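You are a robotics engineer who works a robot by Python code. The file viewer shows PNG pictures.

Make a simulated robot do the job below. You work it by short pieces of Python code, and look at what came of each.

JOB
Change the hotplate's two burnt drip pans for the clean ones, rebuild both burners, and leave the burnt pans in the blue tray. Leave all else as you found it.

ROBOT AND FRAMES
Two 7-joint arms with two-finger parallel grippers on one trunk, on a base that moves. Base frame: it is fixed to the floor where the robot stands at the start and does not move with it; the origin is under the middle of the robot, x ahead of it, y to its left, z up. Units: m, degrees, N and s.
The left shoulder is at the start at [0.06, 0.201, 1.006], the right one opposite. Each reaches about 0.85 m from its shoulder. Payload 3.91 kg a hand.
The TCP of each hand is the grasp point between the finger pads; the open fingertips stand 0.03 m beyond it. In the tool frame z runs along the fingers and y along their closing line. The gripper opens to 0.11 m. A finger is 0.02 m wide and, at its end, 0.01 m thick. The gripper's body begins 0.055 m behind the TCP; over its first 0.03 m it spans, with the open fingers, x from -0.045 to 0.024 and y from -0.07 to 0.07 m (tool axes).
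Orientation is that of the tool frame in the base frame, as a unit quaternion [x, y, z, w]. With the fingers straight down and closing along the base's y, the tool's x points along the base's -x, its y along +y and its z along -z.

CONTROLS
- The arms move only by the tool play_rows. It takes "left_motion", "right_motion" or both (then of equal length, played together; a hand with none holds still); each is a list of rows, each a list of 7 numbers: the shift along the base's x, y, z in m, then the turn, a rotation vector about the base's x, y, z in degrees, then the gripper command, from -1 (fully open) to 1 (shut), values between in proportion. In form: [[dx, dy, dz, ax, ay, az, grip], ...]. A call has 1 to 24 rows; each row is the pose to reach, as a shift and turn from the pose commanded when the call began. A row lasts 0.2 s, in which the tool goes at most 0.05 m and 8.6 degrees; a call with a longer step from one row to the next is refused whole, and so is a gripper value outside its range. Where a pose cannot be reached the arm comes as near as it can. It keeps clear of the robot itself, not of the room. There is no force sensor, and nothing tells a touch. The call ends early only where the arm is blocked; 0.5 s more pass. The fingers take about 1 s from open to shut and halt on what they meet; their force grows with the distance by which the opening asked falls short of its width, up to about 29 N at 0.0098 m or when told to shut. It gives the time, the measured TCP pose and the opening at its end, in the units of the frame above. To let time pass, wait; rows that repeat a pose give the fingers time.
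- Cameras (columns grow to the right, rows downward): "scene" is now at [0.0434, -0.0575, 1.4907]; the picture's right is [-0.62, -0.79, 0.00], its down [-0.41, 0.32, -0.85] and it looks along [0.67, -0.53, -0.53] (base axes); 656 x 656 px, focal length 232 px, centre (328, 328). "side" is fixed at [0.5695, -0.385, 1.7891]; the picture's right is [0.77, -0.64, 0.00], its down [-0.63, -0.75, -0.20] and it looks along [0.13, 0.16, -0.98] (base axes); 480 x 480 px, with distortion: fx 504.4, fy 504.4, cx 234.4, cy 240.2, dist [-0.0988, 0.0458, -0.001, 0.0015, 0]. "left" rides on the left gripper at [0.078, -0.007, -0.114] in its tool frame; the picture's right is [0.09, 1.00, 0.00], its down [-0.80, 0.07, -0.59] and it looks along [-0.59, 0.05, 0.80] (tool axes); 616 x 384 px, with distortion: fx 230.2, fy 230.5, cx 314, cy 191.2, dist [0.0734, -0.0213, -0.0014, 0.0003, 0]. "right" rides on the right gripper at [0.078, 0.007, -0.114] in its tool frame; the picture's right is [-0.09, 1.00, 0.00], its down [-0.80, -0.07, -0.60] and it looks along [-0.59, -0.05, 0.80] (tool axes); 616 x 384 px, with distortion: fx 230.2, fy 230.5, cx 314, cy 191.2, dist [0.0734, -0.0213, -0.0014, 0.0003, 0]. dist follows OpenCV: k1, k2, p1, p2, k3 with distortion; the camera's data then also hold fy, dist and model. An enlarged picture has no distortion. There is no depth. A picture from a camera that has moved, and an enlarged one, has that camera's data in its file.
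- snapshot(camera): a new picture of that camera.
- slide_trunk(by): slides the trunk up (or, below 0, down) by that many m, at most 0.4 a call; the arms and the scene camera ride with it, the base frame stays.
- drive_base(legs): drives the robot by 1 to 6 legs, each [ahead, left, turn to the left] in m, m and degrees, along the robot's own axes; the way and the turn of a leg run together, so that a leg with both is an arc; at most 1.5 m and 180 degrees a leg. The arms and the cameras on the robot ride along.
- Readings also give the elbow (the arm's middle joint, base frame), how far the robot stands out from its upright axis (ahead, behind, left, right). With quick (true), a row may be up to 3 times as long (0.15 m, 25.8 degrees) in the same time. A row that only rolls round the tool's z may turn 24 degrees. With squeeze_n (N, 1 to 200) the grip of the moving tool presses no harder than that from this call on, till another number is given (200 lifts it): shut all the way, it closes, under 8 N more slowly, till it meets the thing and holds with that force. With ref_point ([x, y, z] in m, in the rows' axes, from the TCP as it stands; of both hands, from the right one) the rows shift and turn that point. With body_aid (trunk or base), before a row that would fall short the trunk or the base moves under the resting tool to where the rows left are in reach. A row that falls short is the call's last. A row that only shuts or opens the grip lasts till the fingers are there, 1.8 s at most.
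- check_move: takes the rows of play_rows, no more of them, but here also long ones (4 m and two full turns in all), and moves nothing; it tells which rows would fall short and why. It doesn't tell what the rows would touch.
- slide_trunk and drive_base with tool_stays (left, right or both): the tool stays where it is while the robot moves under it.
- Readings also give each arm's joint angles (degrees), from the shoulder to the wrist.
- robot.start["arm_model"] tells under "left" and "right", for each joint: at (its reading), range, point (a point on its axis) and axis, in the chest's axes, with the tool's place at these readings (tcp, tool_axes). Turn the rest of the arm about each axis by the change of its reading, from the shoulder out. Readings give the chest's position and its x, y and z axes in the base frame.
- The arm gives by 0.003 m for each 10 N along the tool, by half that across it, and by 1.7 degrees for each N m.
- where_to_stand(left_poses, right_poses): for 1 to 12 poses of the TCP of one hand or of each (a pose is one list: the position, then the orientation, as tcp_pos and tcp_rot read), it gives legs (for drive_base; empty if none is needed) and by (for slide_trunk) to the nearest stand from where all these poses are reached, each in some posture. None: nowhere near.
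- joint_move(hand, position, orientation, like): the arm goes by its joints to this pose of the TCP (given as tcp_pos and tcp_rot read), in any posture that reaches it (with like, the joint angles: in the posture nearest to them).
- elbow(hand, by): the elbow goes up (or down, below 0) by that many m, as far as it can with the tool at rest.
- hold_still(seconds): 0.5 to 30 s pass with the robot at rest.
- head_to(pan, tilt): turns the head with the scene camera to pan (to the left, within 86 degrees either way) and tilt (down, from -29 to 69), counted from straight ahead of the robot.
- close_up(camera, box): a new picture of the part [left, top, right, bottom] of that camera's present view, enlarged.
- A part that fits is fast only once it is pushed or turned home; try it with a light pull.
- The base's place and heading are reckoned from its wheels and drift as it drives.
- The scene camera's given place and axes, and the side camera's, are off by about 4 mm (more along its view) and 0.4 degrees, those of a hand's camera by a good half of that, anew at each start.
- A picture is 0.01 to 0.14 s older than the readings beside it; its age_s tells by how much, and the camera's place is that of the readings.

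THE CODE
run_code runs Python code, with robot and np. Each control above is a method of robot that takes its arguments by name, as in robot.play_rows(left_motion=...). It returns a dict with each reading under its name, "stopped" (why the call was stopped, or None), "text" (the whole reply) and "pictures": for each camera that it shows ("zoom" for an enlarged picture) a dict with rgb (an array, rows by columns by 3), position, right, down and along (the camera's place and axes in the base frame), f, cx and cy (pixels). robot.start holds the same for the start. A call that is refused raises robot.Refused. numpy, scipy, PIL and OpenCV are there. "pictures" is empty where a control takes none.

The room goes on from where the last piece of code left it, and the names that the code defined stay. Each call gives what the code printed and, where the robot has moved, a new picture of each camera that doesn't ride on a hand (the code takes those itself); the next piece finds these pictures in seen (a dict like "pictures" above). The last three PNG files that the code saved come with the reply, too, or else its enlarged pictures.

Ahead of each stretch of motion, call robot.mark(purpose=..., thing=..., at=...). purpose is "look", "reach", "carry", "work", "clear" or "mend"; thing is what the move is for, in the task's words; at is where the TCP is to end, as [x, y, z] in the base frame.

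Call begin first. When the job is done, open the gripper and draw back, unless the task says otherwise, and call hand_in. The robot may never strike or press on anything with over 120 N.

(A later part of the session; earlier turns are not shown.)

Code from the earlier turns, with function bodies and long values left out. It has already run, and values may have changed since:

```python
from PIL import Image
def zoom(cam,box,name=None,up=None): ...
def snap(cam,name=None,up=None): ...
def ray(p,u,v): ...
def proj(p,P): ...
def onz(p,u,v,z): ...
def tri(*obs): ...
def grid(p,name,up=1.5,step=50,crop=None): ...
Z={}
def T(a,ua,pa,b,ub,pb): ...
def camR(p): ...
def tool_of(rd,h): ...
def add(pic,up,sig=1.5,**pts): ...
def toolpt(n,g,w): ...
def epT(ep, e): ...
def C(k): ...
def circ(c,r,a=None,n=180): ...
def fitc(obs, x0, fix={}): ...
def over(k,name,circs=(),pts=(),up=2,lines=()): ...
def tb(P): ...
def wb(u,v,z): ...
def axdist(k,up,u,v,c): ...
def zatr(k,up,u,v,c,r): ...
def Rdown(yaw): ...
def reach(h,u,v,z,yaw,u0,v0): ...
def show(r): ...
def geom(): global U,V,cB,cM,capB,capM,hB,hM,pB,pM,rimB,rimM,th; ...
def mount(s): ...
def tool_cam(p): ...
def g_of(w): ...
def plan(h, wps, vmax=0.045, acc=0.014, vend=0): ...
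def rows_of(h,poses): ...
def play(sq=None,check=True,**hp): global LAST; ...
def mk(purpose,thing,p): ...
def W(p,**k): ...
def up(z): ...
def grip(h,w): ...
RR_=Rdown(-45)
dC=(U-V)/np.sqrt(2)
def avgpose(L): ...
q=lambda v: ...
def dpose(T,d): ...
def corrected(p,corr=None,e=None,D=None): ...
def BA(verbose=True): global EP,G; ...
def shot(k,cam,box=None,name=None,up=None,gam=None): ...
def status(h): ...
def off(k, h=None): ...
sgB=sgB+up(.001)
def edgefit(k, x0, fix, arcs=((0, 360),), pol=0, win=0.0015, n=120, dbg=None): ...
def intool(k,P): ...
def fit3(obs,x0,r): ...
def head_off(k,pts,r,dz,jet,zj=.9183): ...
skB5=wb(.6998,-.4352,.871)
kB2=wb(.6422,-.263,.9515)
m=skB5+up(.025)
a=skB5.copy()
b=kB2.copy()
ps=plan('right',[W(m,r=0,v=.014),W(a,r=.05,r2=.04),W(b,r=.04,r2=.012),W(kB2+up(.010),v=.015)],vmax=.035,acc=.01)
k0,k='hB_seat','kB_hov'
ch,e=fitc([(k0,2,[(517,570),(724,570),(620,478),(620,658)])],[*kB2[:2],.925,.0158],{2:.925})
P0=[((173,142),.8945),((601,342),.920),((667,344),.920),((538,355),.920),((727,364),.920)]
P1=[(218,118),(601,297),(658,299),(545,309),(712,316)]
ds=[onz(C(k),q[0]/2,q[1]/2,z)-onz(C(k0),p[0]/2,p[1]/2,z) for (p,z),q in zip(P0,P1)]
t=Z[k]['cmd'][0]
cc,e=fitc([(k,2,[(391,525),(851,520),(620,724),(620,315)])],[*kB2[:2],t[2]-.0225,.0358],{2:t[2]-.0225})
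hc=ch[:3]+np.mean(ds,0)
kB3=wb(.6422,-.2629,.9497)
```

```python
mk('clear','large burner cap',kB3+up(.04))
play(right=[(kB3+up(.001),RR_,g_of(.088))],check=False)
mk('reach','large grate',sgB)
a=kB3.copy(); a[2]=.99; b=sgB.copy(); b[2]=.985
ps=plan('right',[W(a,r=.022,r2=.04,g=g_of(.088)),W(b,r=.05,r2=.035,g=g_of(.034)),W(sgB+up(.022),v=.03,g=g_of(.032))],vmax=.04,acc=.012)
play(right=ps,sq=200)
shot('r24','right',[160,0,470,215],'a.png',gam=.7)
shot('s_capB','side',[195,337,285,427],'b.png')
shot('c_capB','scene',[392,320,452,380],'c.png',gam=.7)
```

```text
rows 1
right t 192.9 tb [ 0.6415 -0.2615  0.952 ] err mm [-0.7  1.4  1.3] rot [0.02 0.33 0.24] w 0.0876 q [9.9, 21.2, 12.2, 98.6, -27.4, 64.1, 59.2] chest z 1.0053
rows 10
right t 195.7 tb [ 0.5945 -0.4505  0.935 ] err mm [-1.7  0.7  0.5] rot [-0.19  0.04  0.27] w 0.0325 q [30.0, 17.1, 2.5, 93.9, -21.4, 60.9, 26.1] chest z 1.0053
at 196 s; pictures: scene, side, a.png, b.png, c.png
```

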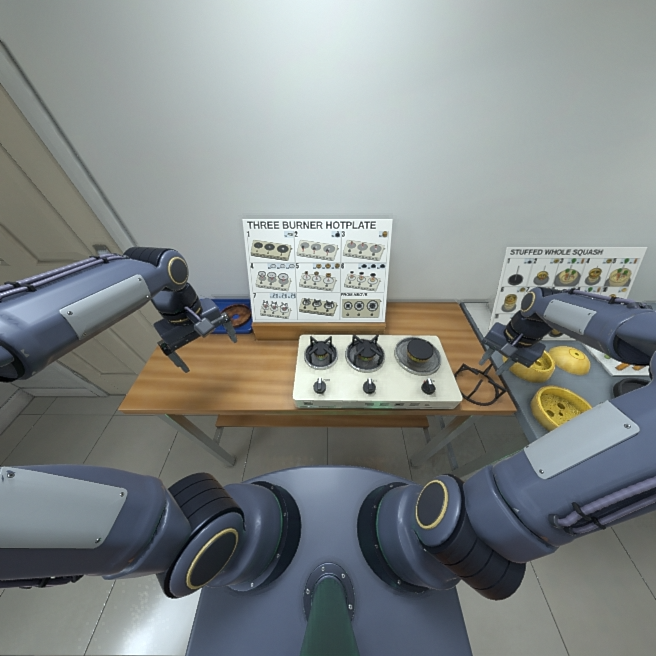

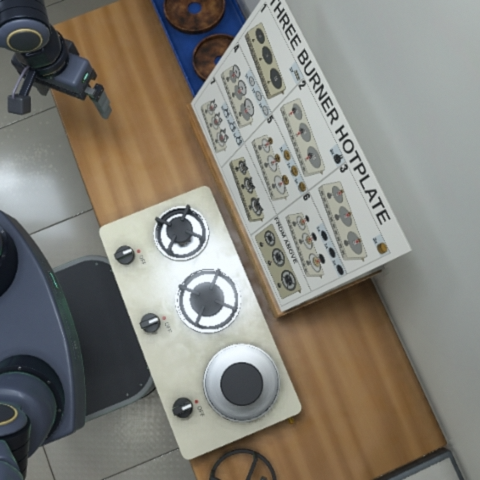

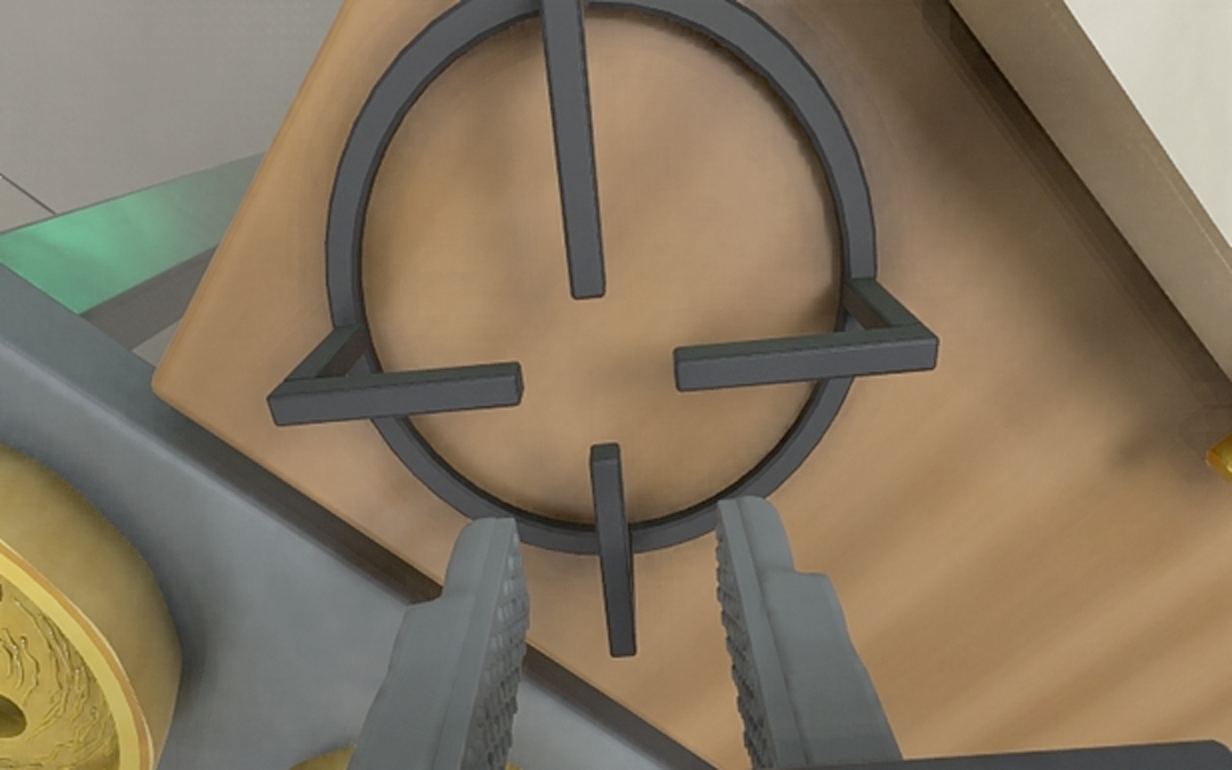

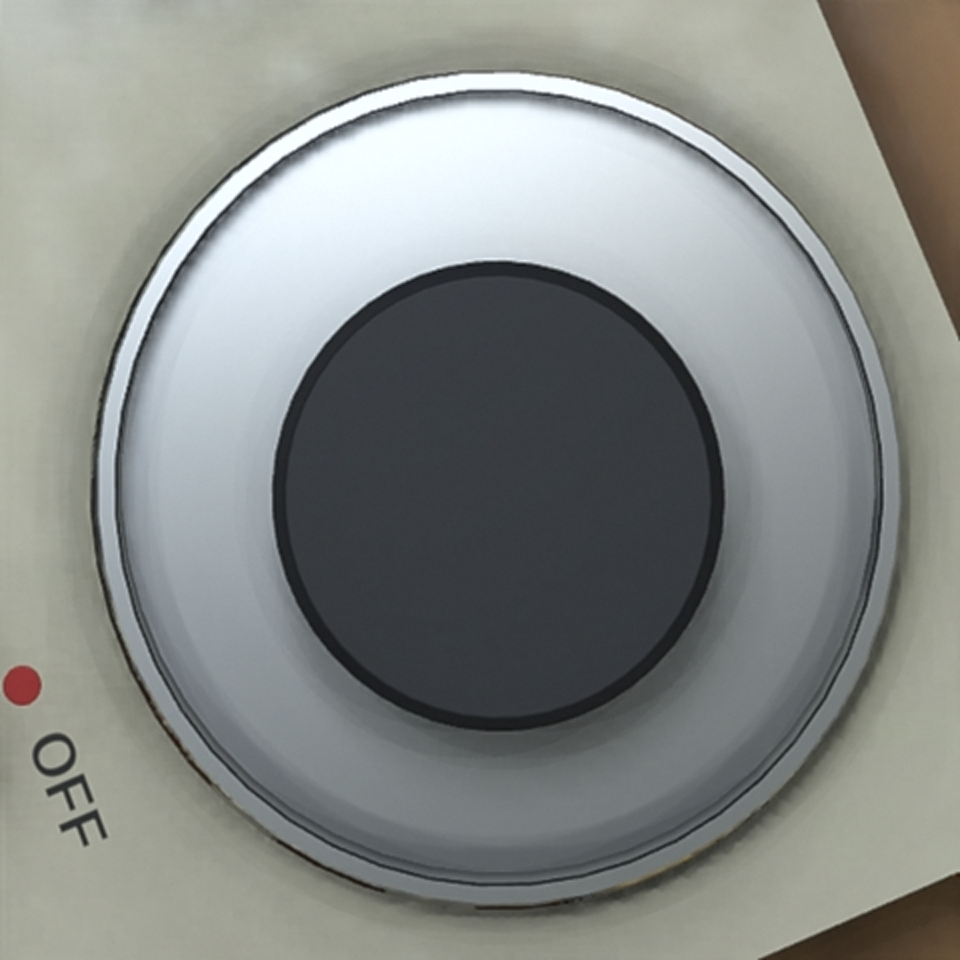

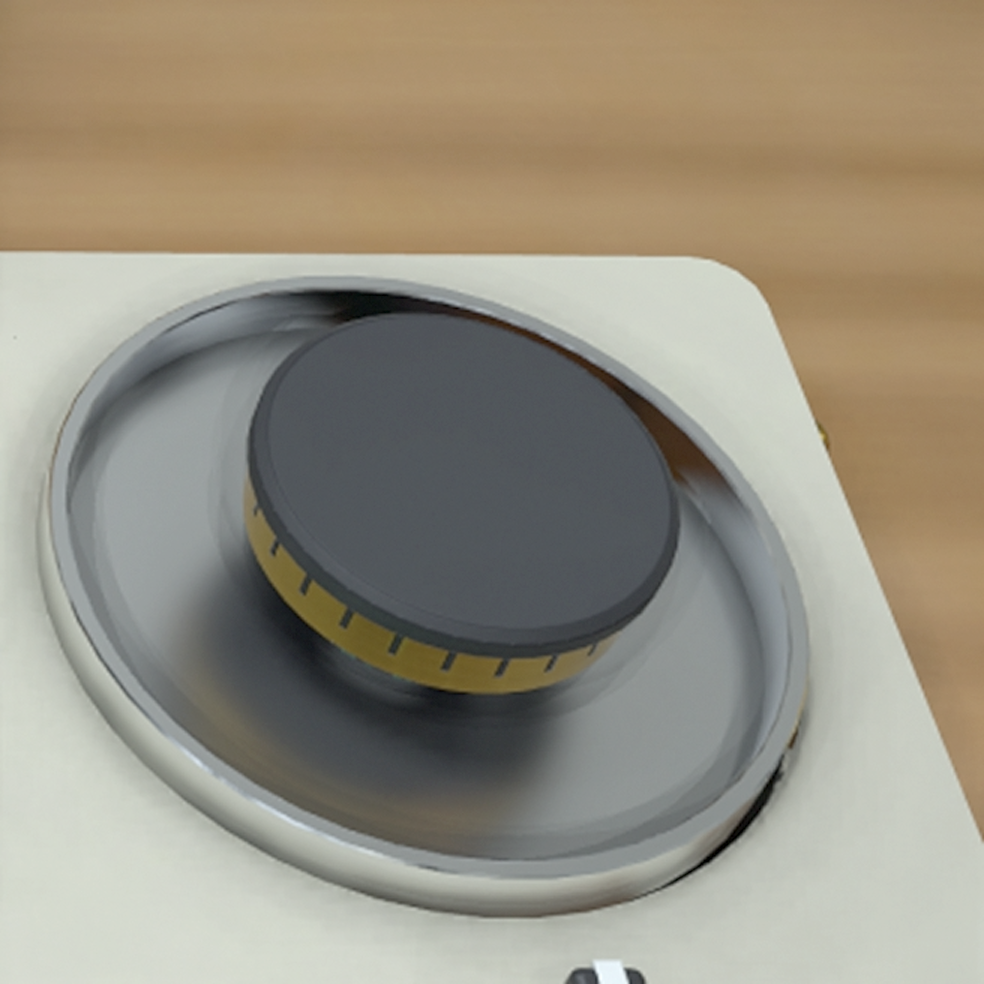

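```python
k='r24'
pts={'Di':(588,295),'Bi':(679,371),'Ci':(606,461),'Ai':(518,387),'Ao':(276,412),'Bo':(936,353),'Co':(623,655)}
Q={n:onz(C(k),u/2,v/2,.8935) for n,(u,v) in pts.items()}
for n in Q: print(n,tb(Q[n]),intool(k,Q[n]))
gc=np.mean([Q[n] for n in ['Di','Bi','Ci','Ai']],0); print(tb(gc),tb(gc+.03*dC),tb(off(k))*1000, tb(Z[k]['cmd'][0]))
print(tb(Z['gB_held0']['cmd'][0]))
Image.fromarray(Z['gB_held0']['rgb']).resize((1232,770)).save('b.png')
```

```text
Di [ 0.5628 -0.4209  0.8935] [ 0.044  -0.0015  0.0413]
Bi [ 0.5831 -0.4202  0.8935] [0.0301 0.0133 0.0413]
Ci [ 0.5839 -0.4414  0.8935] [ 0.0146 -0.0012  0.0413]
Ai [ 0.5629 -0.4409  0.8935] [ 0.0298 -0.0156  0.0413]
Ao [ 0.5317 -0.4731  0.8935] [ 0.0293 -0.0605  0.0414]
Bo [ 0.6155 -0.389   0.8935] [0.0292 0.0583 0.0412]
Co [ 0.6153 -0.4734  0.8935] [-0.0302 -0.0017  0.0414]
[ 0.5732 -0.4309  0.8935] [ 0.5944 -0.4521  0.8935] [ 1.1343 -0.4512 -0.3147] [ 0.5951 -0.4508  0.9348]
[ 0.6633 -0.2832  0.9664]
at 196 s; pictures: b.png
```

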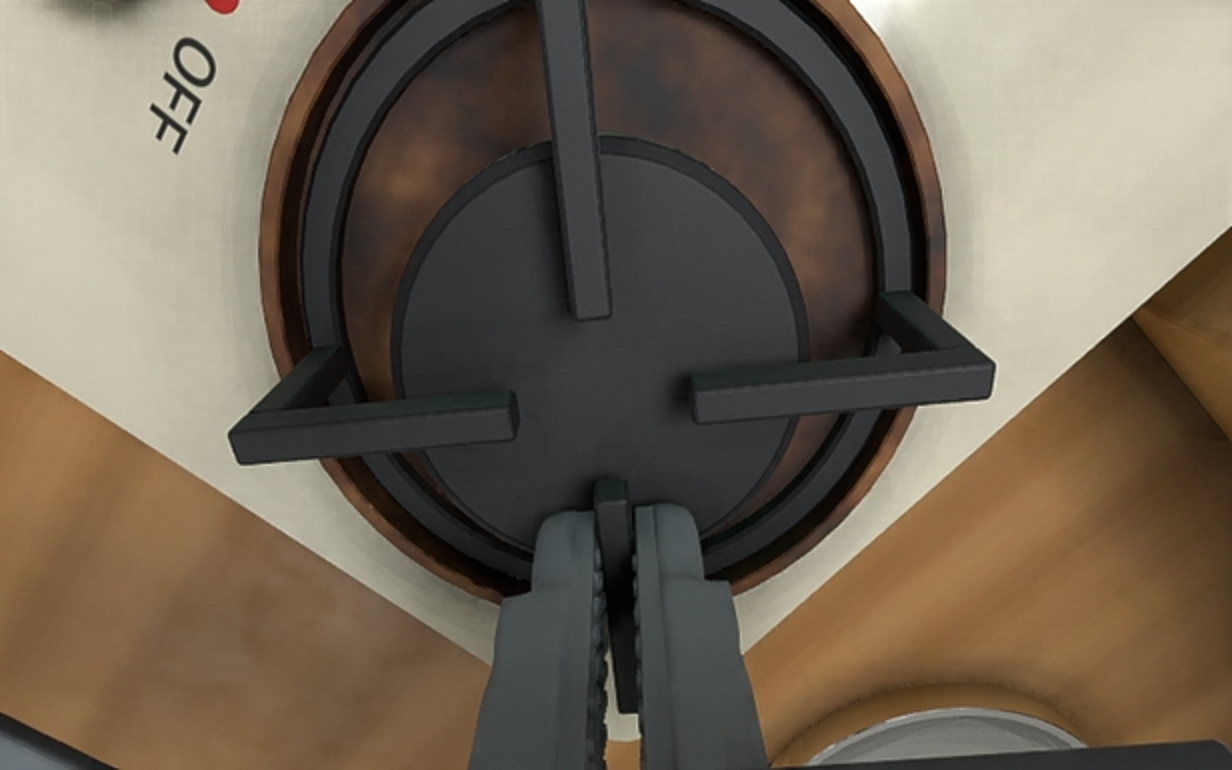

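```python
sgB2=wb(.5954,-.4525,.912)
mk('reach','large grate',sgB2)
ps=plan('right',[W(sgB2,g=g_of(.026))],vmax=.015,acc=.008)
play(right=ps+[(sgB2,RR_,1.)],sq=200)
shot('gB_held1','right',[160,0,470,215],'a.png',gam=.7)
print(tb(Z['gB_held1']['cmd'][0]))
```

```text
rows 4
right t 197.4 tb [ 0.5947 -0.4503  0.9135] err mm [-0.7  2.2  1.5] rot [-0.09  0.2   0.33] w 0.0056 q [30.6, 19.2, 1.9, 95.2, -21.8, 57.5, 26.2] chest z 1.0053
[ 0.595 -0.451  0.913]
at 197 s; pictures: scene, side, a.png
```

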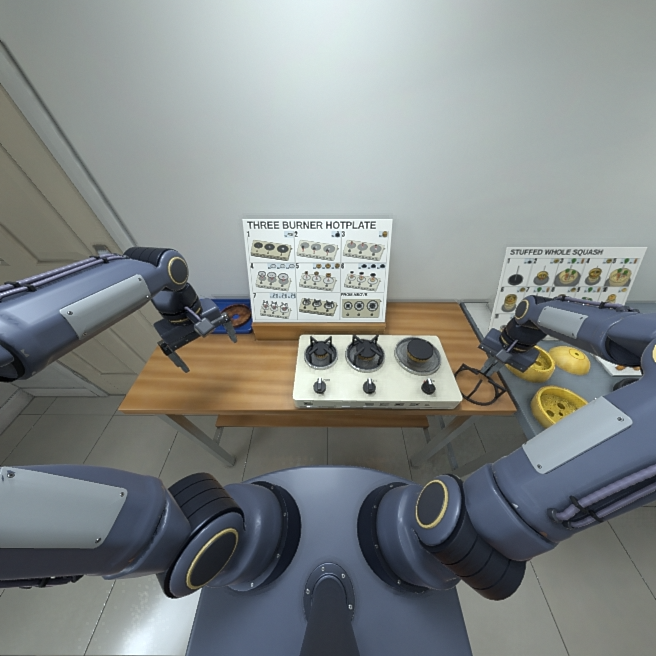

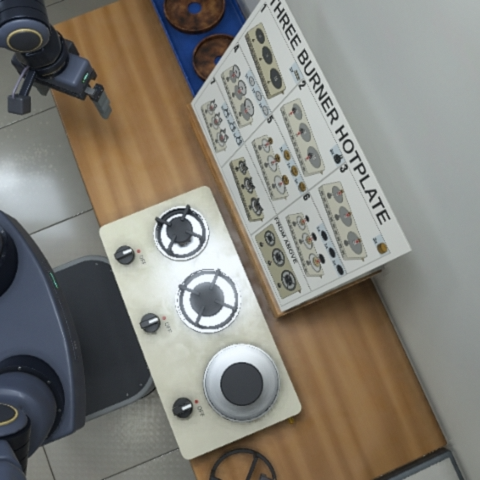

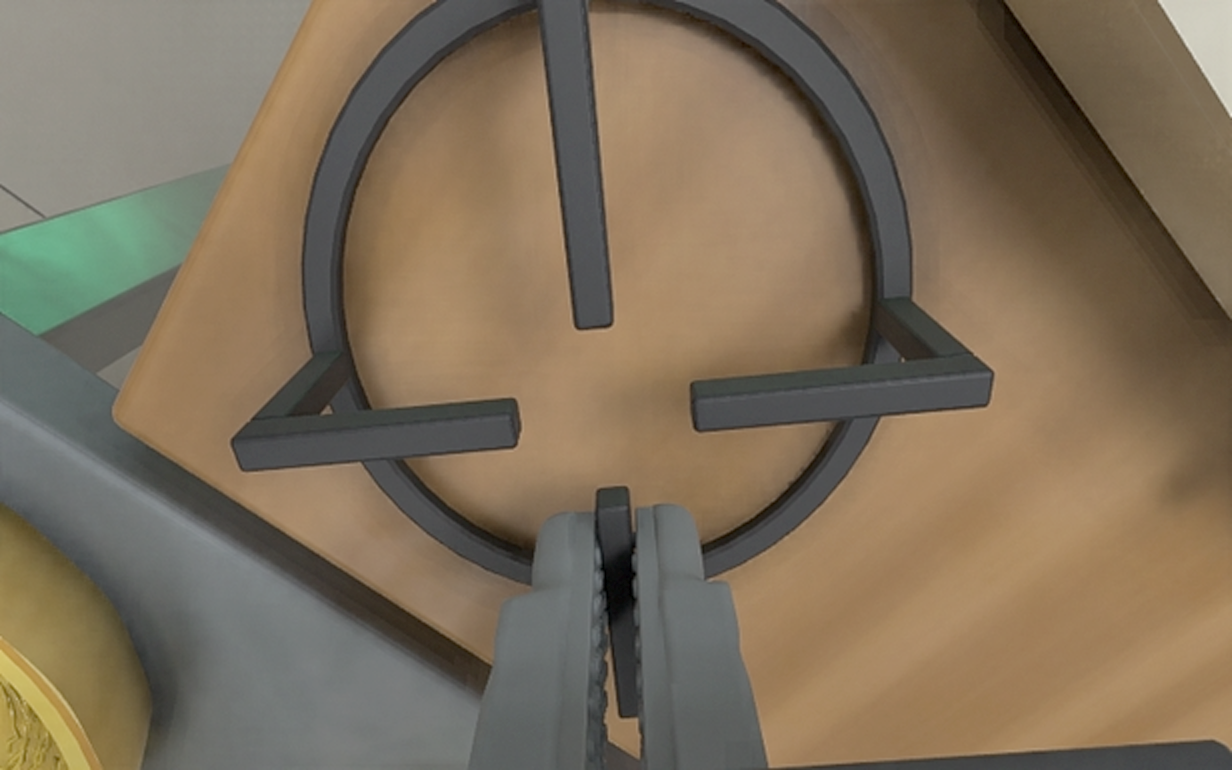

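```python
gB2=wb(.663,-.2825,.9655)
mk('carry','large grate',gB2)
m=sgB2+up(.025); a=sgB2.copy(); a[2]=1.03; b=gB2.copy(); b[2]=1.03
ps=plan('right',[W(m,r=0,v=.018),W(a,r=.045,r2=.04),W(b,r=.035,r2=.022),W(gB2+up(.016),v=.018)],vmax=.038,acc=.011)
play(right=ps)
shot('gB_hov','right',[160,0,470,215],'a.png',gam=.7)
shot('c_gB_hov','scene',[392,320,452,380],'b.png',gam=.7)
print(tb(Z['gB_hov']['cmd'][0]))
```

```text
rows 13
right t 200.4 tb [ 0.662  -0.2802  0.9824] err mm [-1.   2.3  0.9] rot [-0.22  0.11  0.37] w 0.0056 q [10.5, 21.7, 12.2, 90.8, -26.4, 70.3, 55.1] chest z 1.0055
[ 0.6623 -0.2809  0.9821]
at 200 s; pictures: scene, side, a.png, b.png
```

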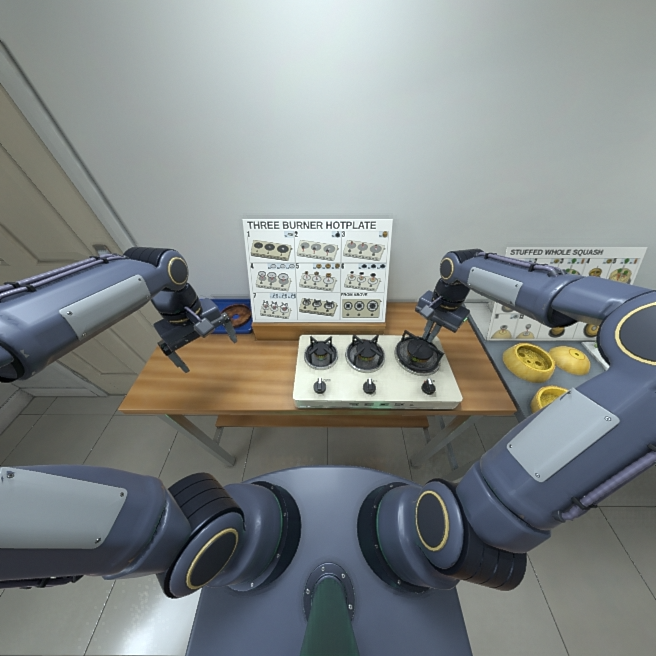

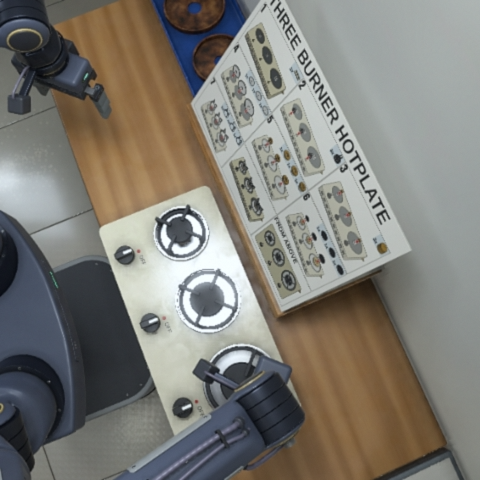

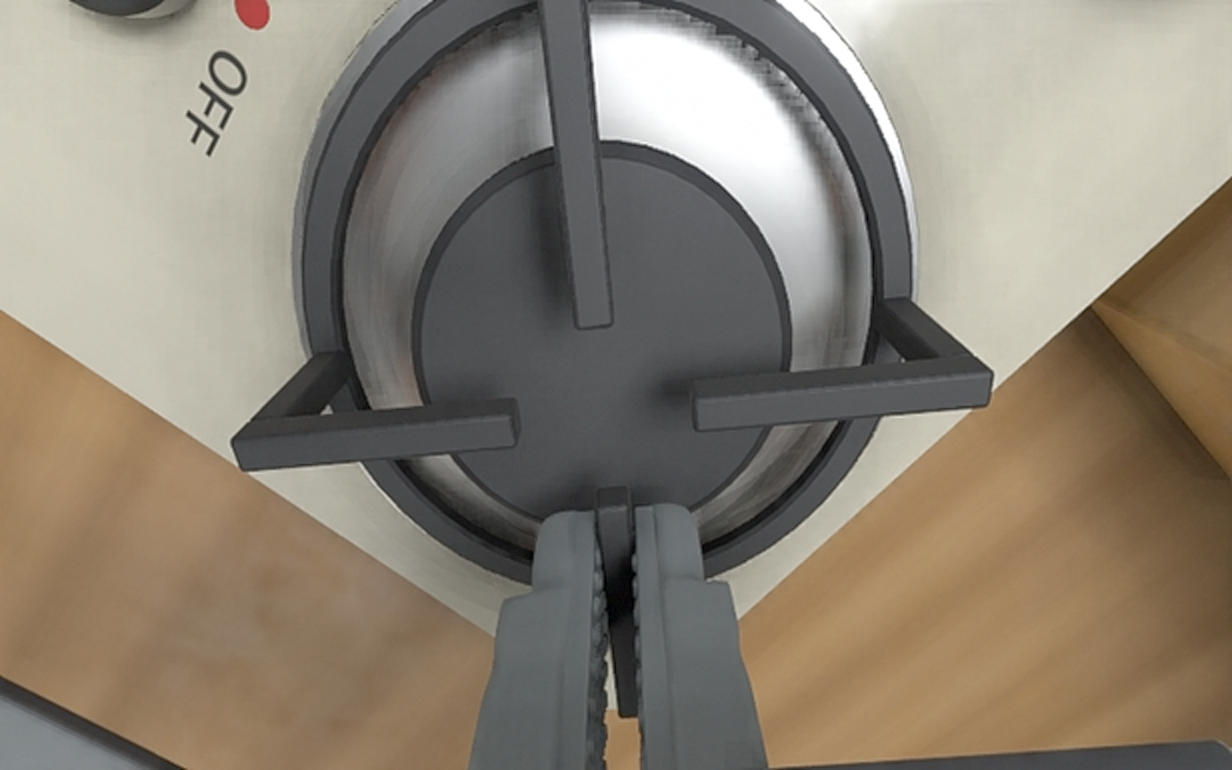

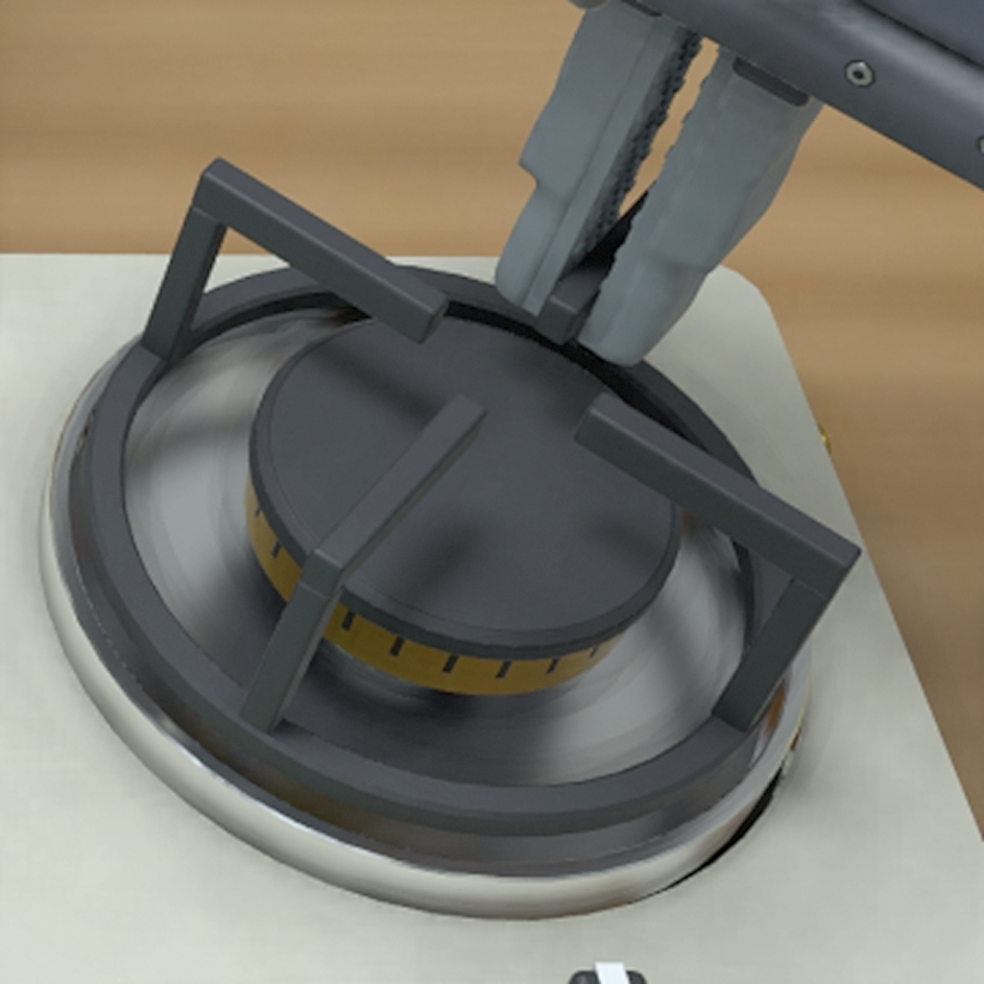

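```python
k='gB_hov'; t=Z[k]['cmd'][0]; zt=t[2]-.0195
gp=[(594,326),(696,412),(613,505),(514,428)]
gc=np.mean([onz(C(k),u/2,v/2,zt) for u,v in gp],0)
cc,e=fitc([(k,2,[(413,345),(791,345),(615,142),(470,197),(725,187),(462,470),(752,465)])],[*gc[:2],.929,.0358],{2:.929})
print('grate',tb(gc),intool(k,gc),'cap',tb(cc),cc[3],e)
pc,e=fitc([(k,2,[(294,270),(917,250),(325,110),(870,75),(385,18),(820,10)])],[*gc[:2],.9035,.068],{2:.902}); print('pan',tb(pc),pc[3],e)
rc,e=fitc([(k,2,[(303,270),(912,270),(335,130),(860,95),(420,515),(800,515)])],[*gc[:2],.915,.06],{2:t[2]-.0675}); print('ring',tb(rc),rc[3],e)
print('cap-grate',tb(np.r_[cc[:2]-gc[:2],0])*1000,'pan-ring',tb(np.r_[pc[:2]-rc[:2],0])*1000, tb(off(k))*1000)
```

```text
grate [ 0.6411 -0.2598  0.9626] [0.03   0.0002 0.0195] cap [ 0.6414 -0.261   0.929 ] 0.0359981008247088 [-0.05 -0.56  0.04 -0.01  0.12 -0.    0.21]
pan [ 0.6413 -0.2605  0.902 ] 0.06563286477954894 [ 0.2  -0.2  -0.13  0.14 -0.13  0.12]
ring [ 0.6404 -0.2587  0.9146] 0.05965116167276882 [ 0.77  0.44 -0.1  -0.47 -0.24  0.01]
cap-grate [ 0.2804 -1.2518  0.    ] pan-ring [ 0.8293 -1.814   0.    ] [ 0.6866 -1.5521 -0.6043]
at 200 s; pictures: none, as the robot has not moved
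```

```python
gB3=wb(.6633,-.2831,.9642)
mk('carry','large grate',gB3)
play(right=plan('right',[W(gB3+up(.011),r=.003),W(gB3)],vmax=.008,acc=.005))
shot('gB_seat','right',[160,0,470,215],'a.png',gam=.7)
shot('c_gB_seat','scene',[392,320,452,380],'b.png',gam=.7)
print(tb(Z['gB_seat']['cmd'][0]))
```

```text
rows 4
right t 201.5 tb [ 0.6636 -0.2832  0.966 ] err mm [ 0.3 -0.1  1.8] rot [-0.25  0.07  0.29] w 0.0056 q [11.1, 22.8, 11.6, 92.1, -26.9, 67.8, 55.2] chest z 1.0055
[ 0.6635 -0.2832  0.9654]
at 202 s; pictures: scene, side, a.png, b.png
```

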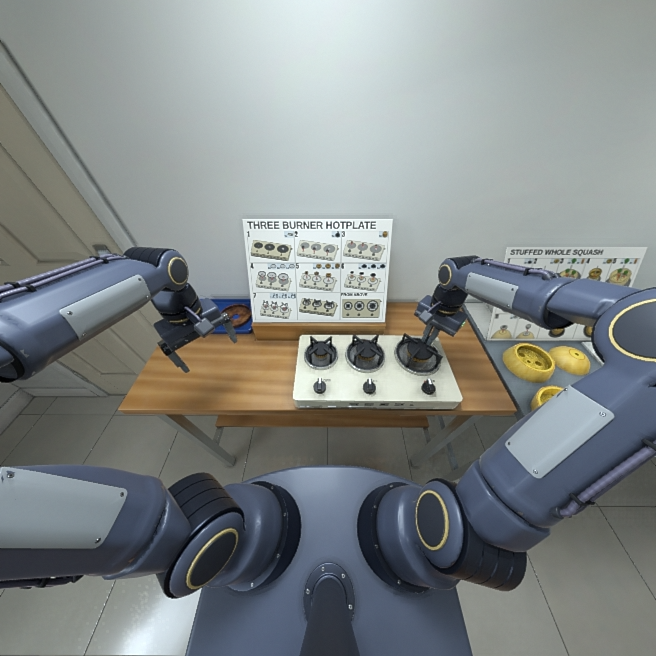

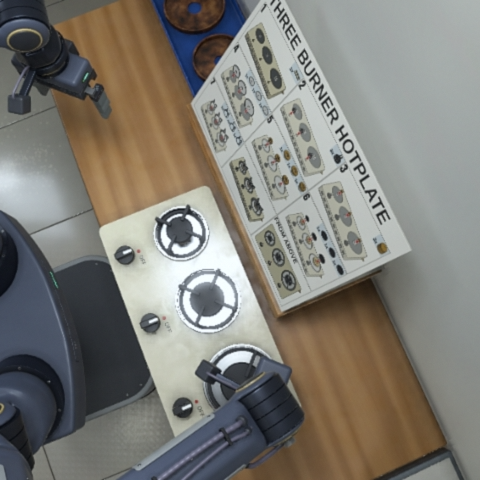

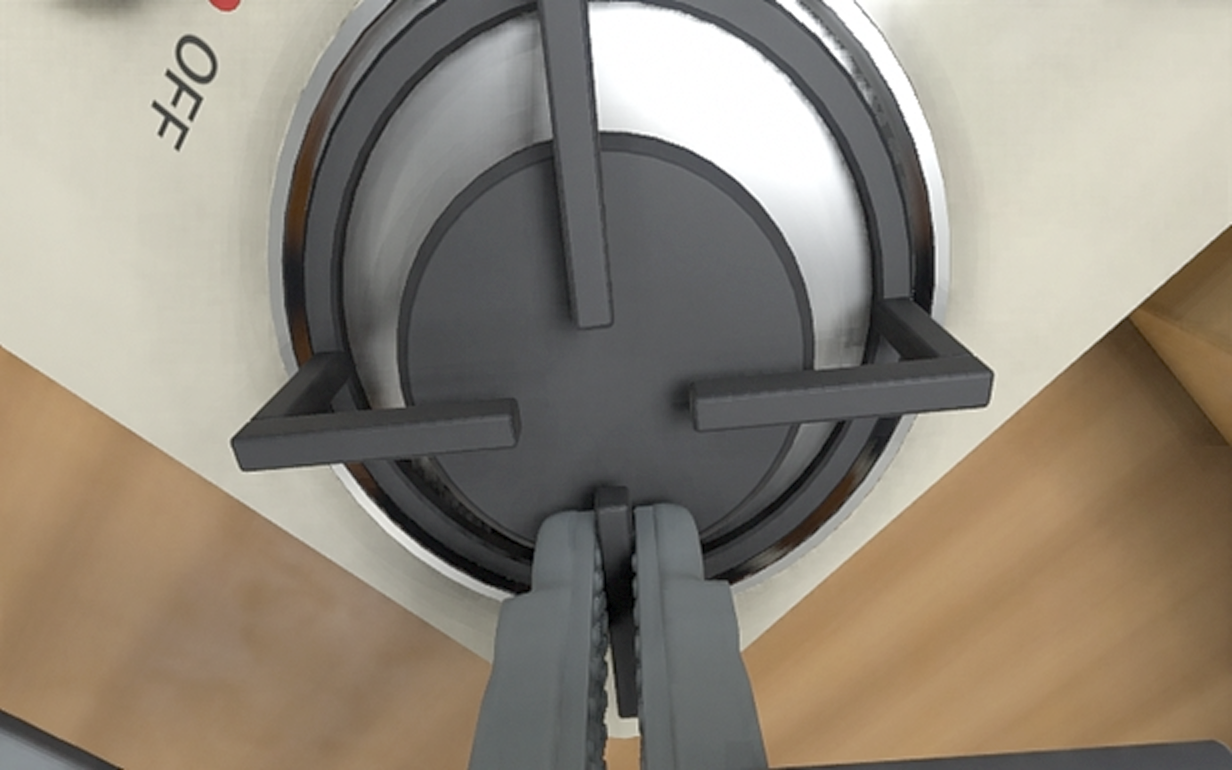

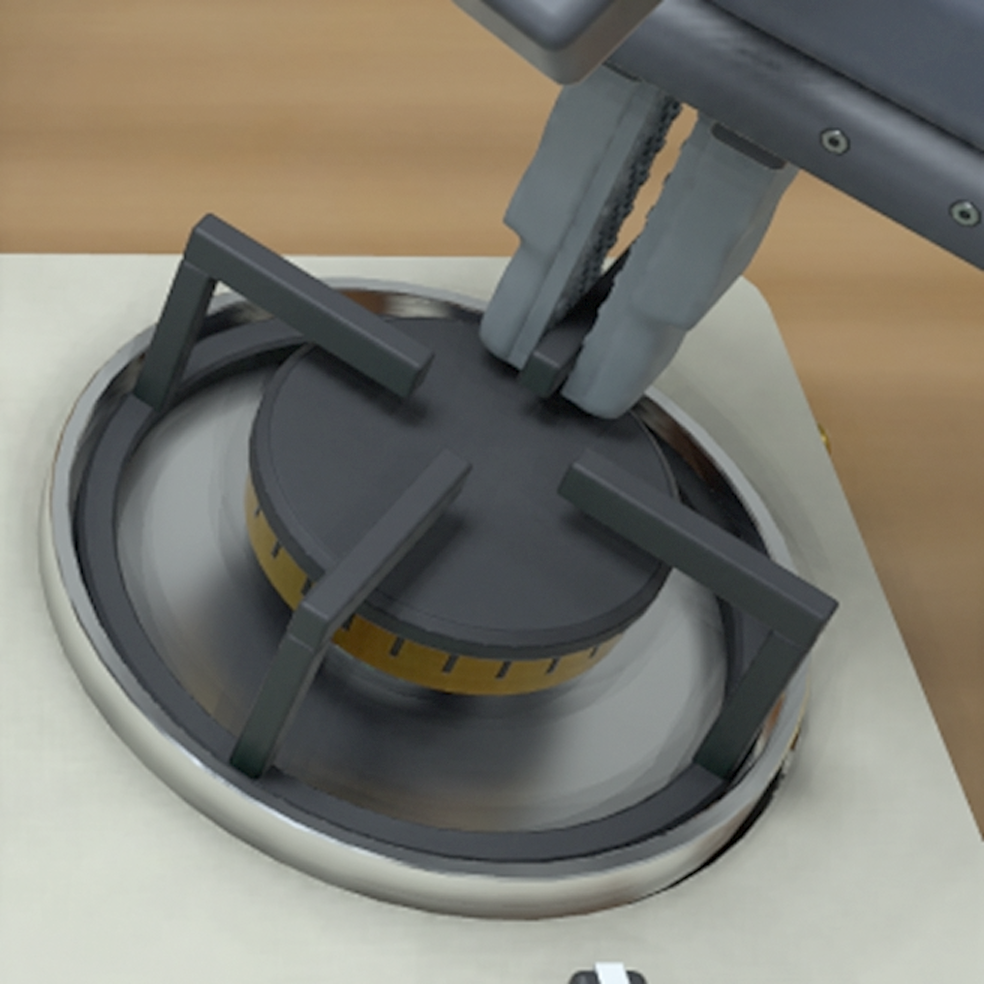

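```python
pRend=wb(.56,-.44,1.06)
mk('clear','large grate',pRend)
play(right=[(gB3+up(.0007),RR_,g_of(.03))],check=False)
ps=plan('right',[W(gB3+up(.08),r=.035,g=g_of(.034)),W(pRend,g=-1)],vmax=.045,acc=.014)
play(right=ps)
shot('s_big_done','side',[195,337,285,427],'a.png')
shot('c_all_done','scene',[290,315,470,420],'b.png',gam=.8)
shot('c_tray_done','scene',[160,280,270,350],'c.png',gam=.8)
```

```text
rows 1
right t 202.5 tb [ 0.6619 -0.2838  0.9667] err mm [-1.4 -0.7  1.8] rot [-0.33  0.13  0.36] w 0.0297 q [11.1, 22.6, 11.6, 92.3, -26.9, 67.8, 55.2] chest z 1.0055
rows 9
right t 204.8 tb [ 0.559  -0.4411  1.06  ] err mm [-1.  -1.1  0. ] rot [ 0.12 -0.11 -0.25] w 0.1098 q [25.9, 4.2, 2.6, 88.0, -18.6, 80.0, 23.7] chest z 1.0055
at 205 s; pictures: scene, side, a.png, b.png, c.png
```

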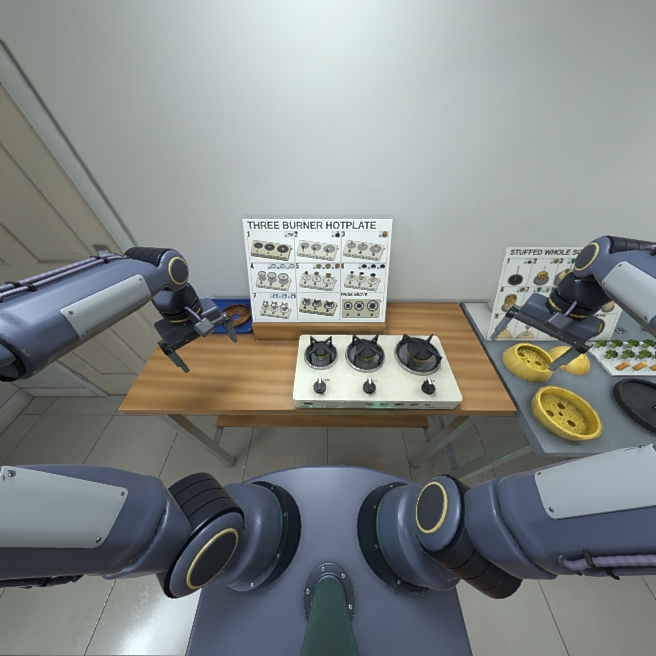

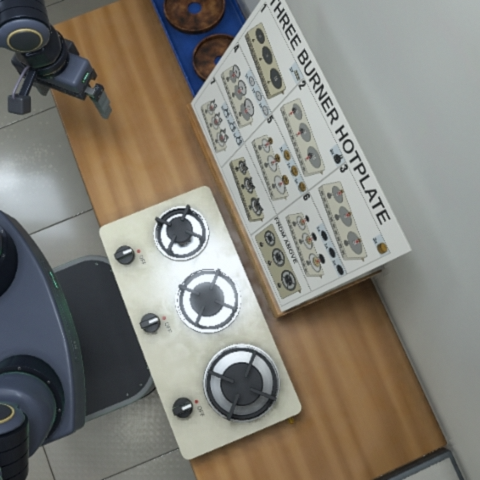

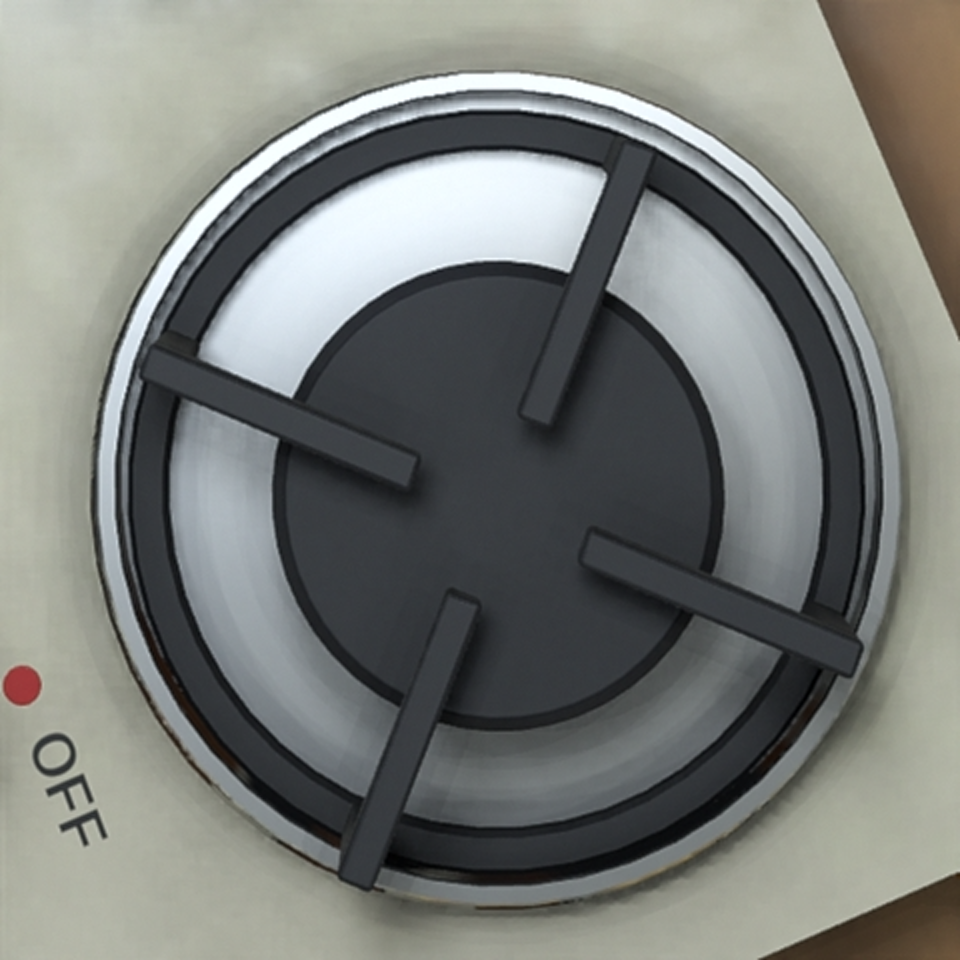

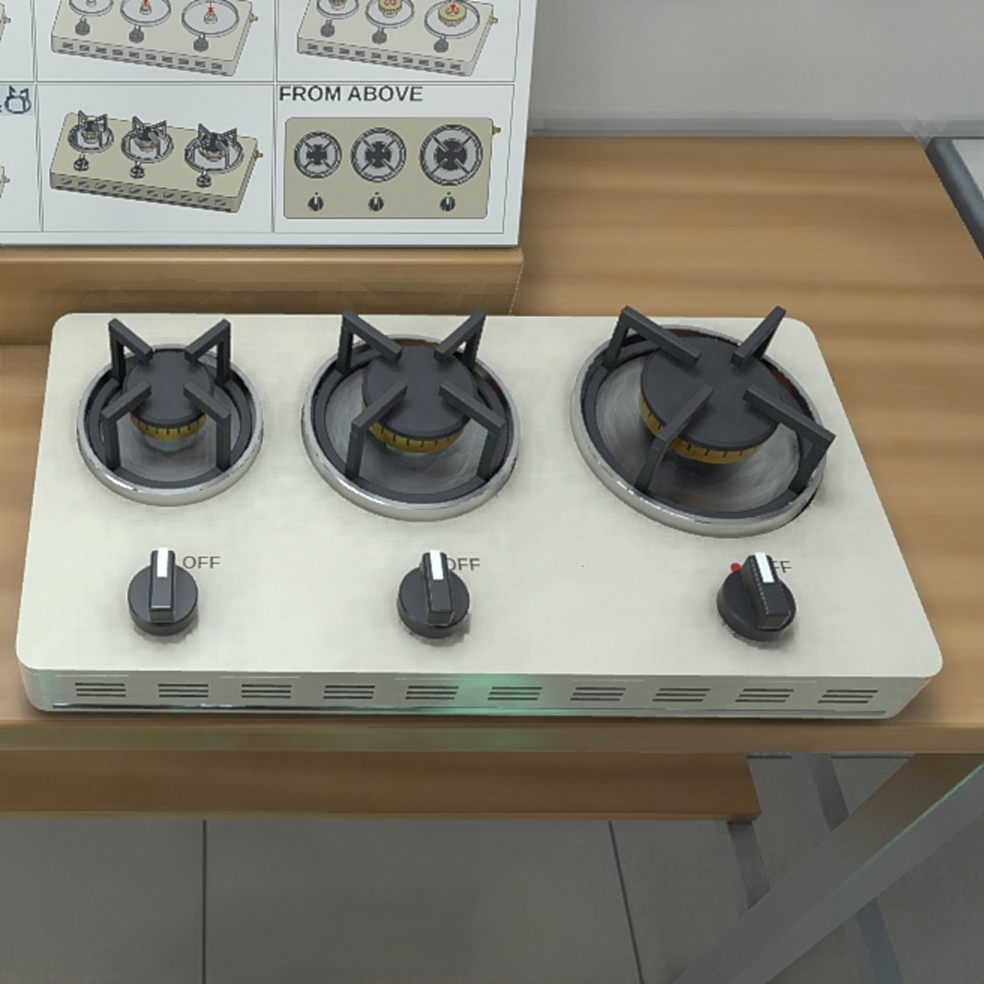

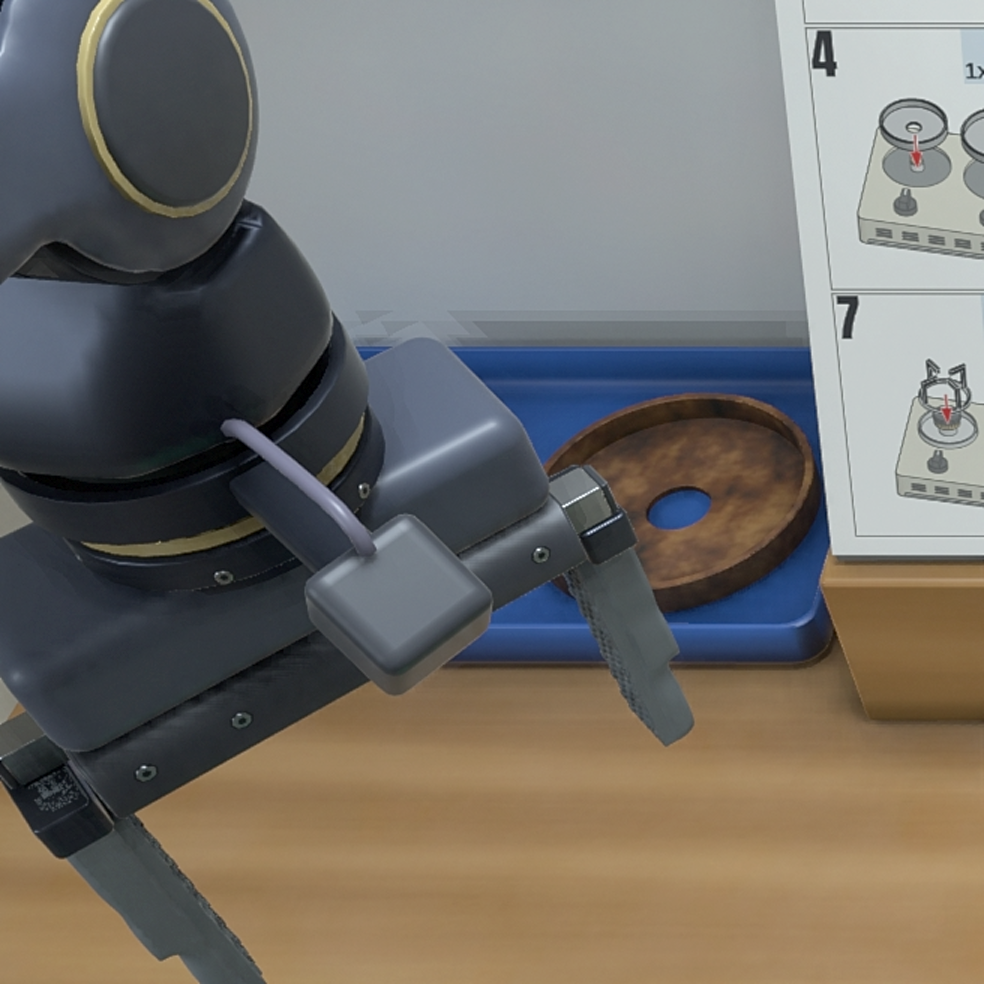

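```python
shot('c_big_done','scene',[392,320,452,380],'x.png',gam=.7)
a=np.array(Image.open('x.png'))[:,:,:3]
shot('c_mid_done2','scene',[335,320,400,385],'x.png',gam=.7)
b=np.array(Image.open('x.png'))[:,:,:3]
Image.fromarray(np.hstack([b,a])).save('a.png')
shot('c_board','scene',[238,212,398,330],'b.png')
s0=robot.start['pictures']['side']['rgb']; s1=robot.snapshot(camera='side')['pictures']['side']['rgb']
Image.fromarray(np.hstack([s0,s1])).resize((1920,960),Image.LANCZOS).save('c.png')
```

```text
at 205 s; pictures: a.png, b.png, c.png
```

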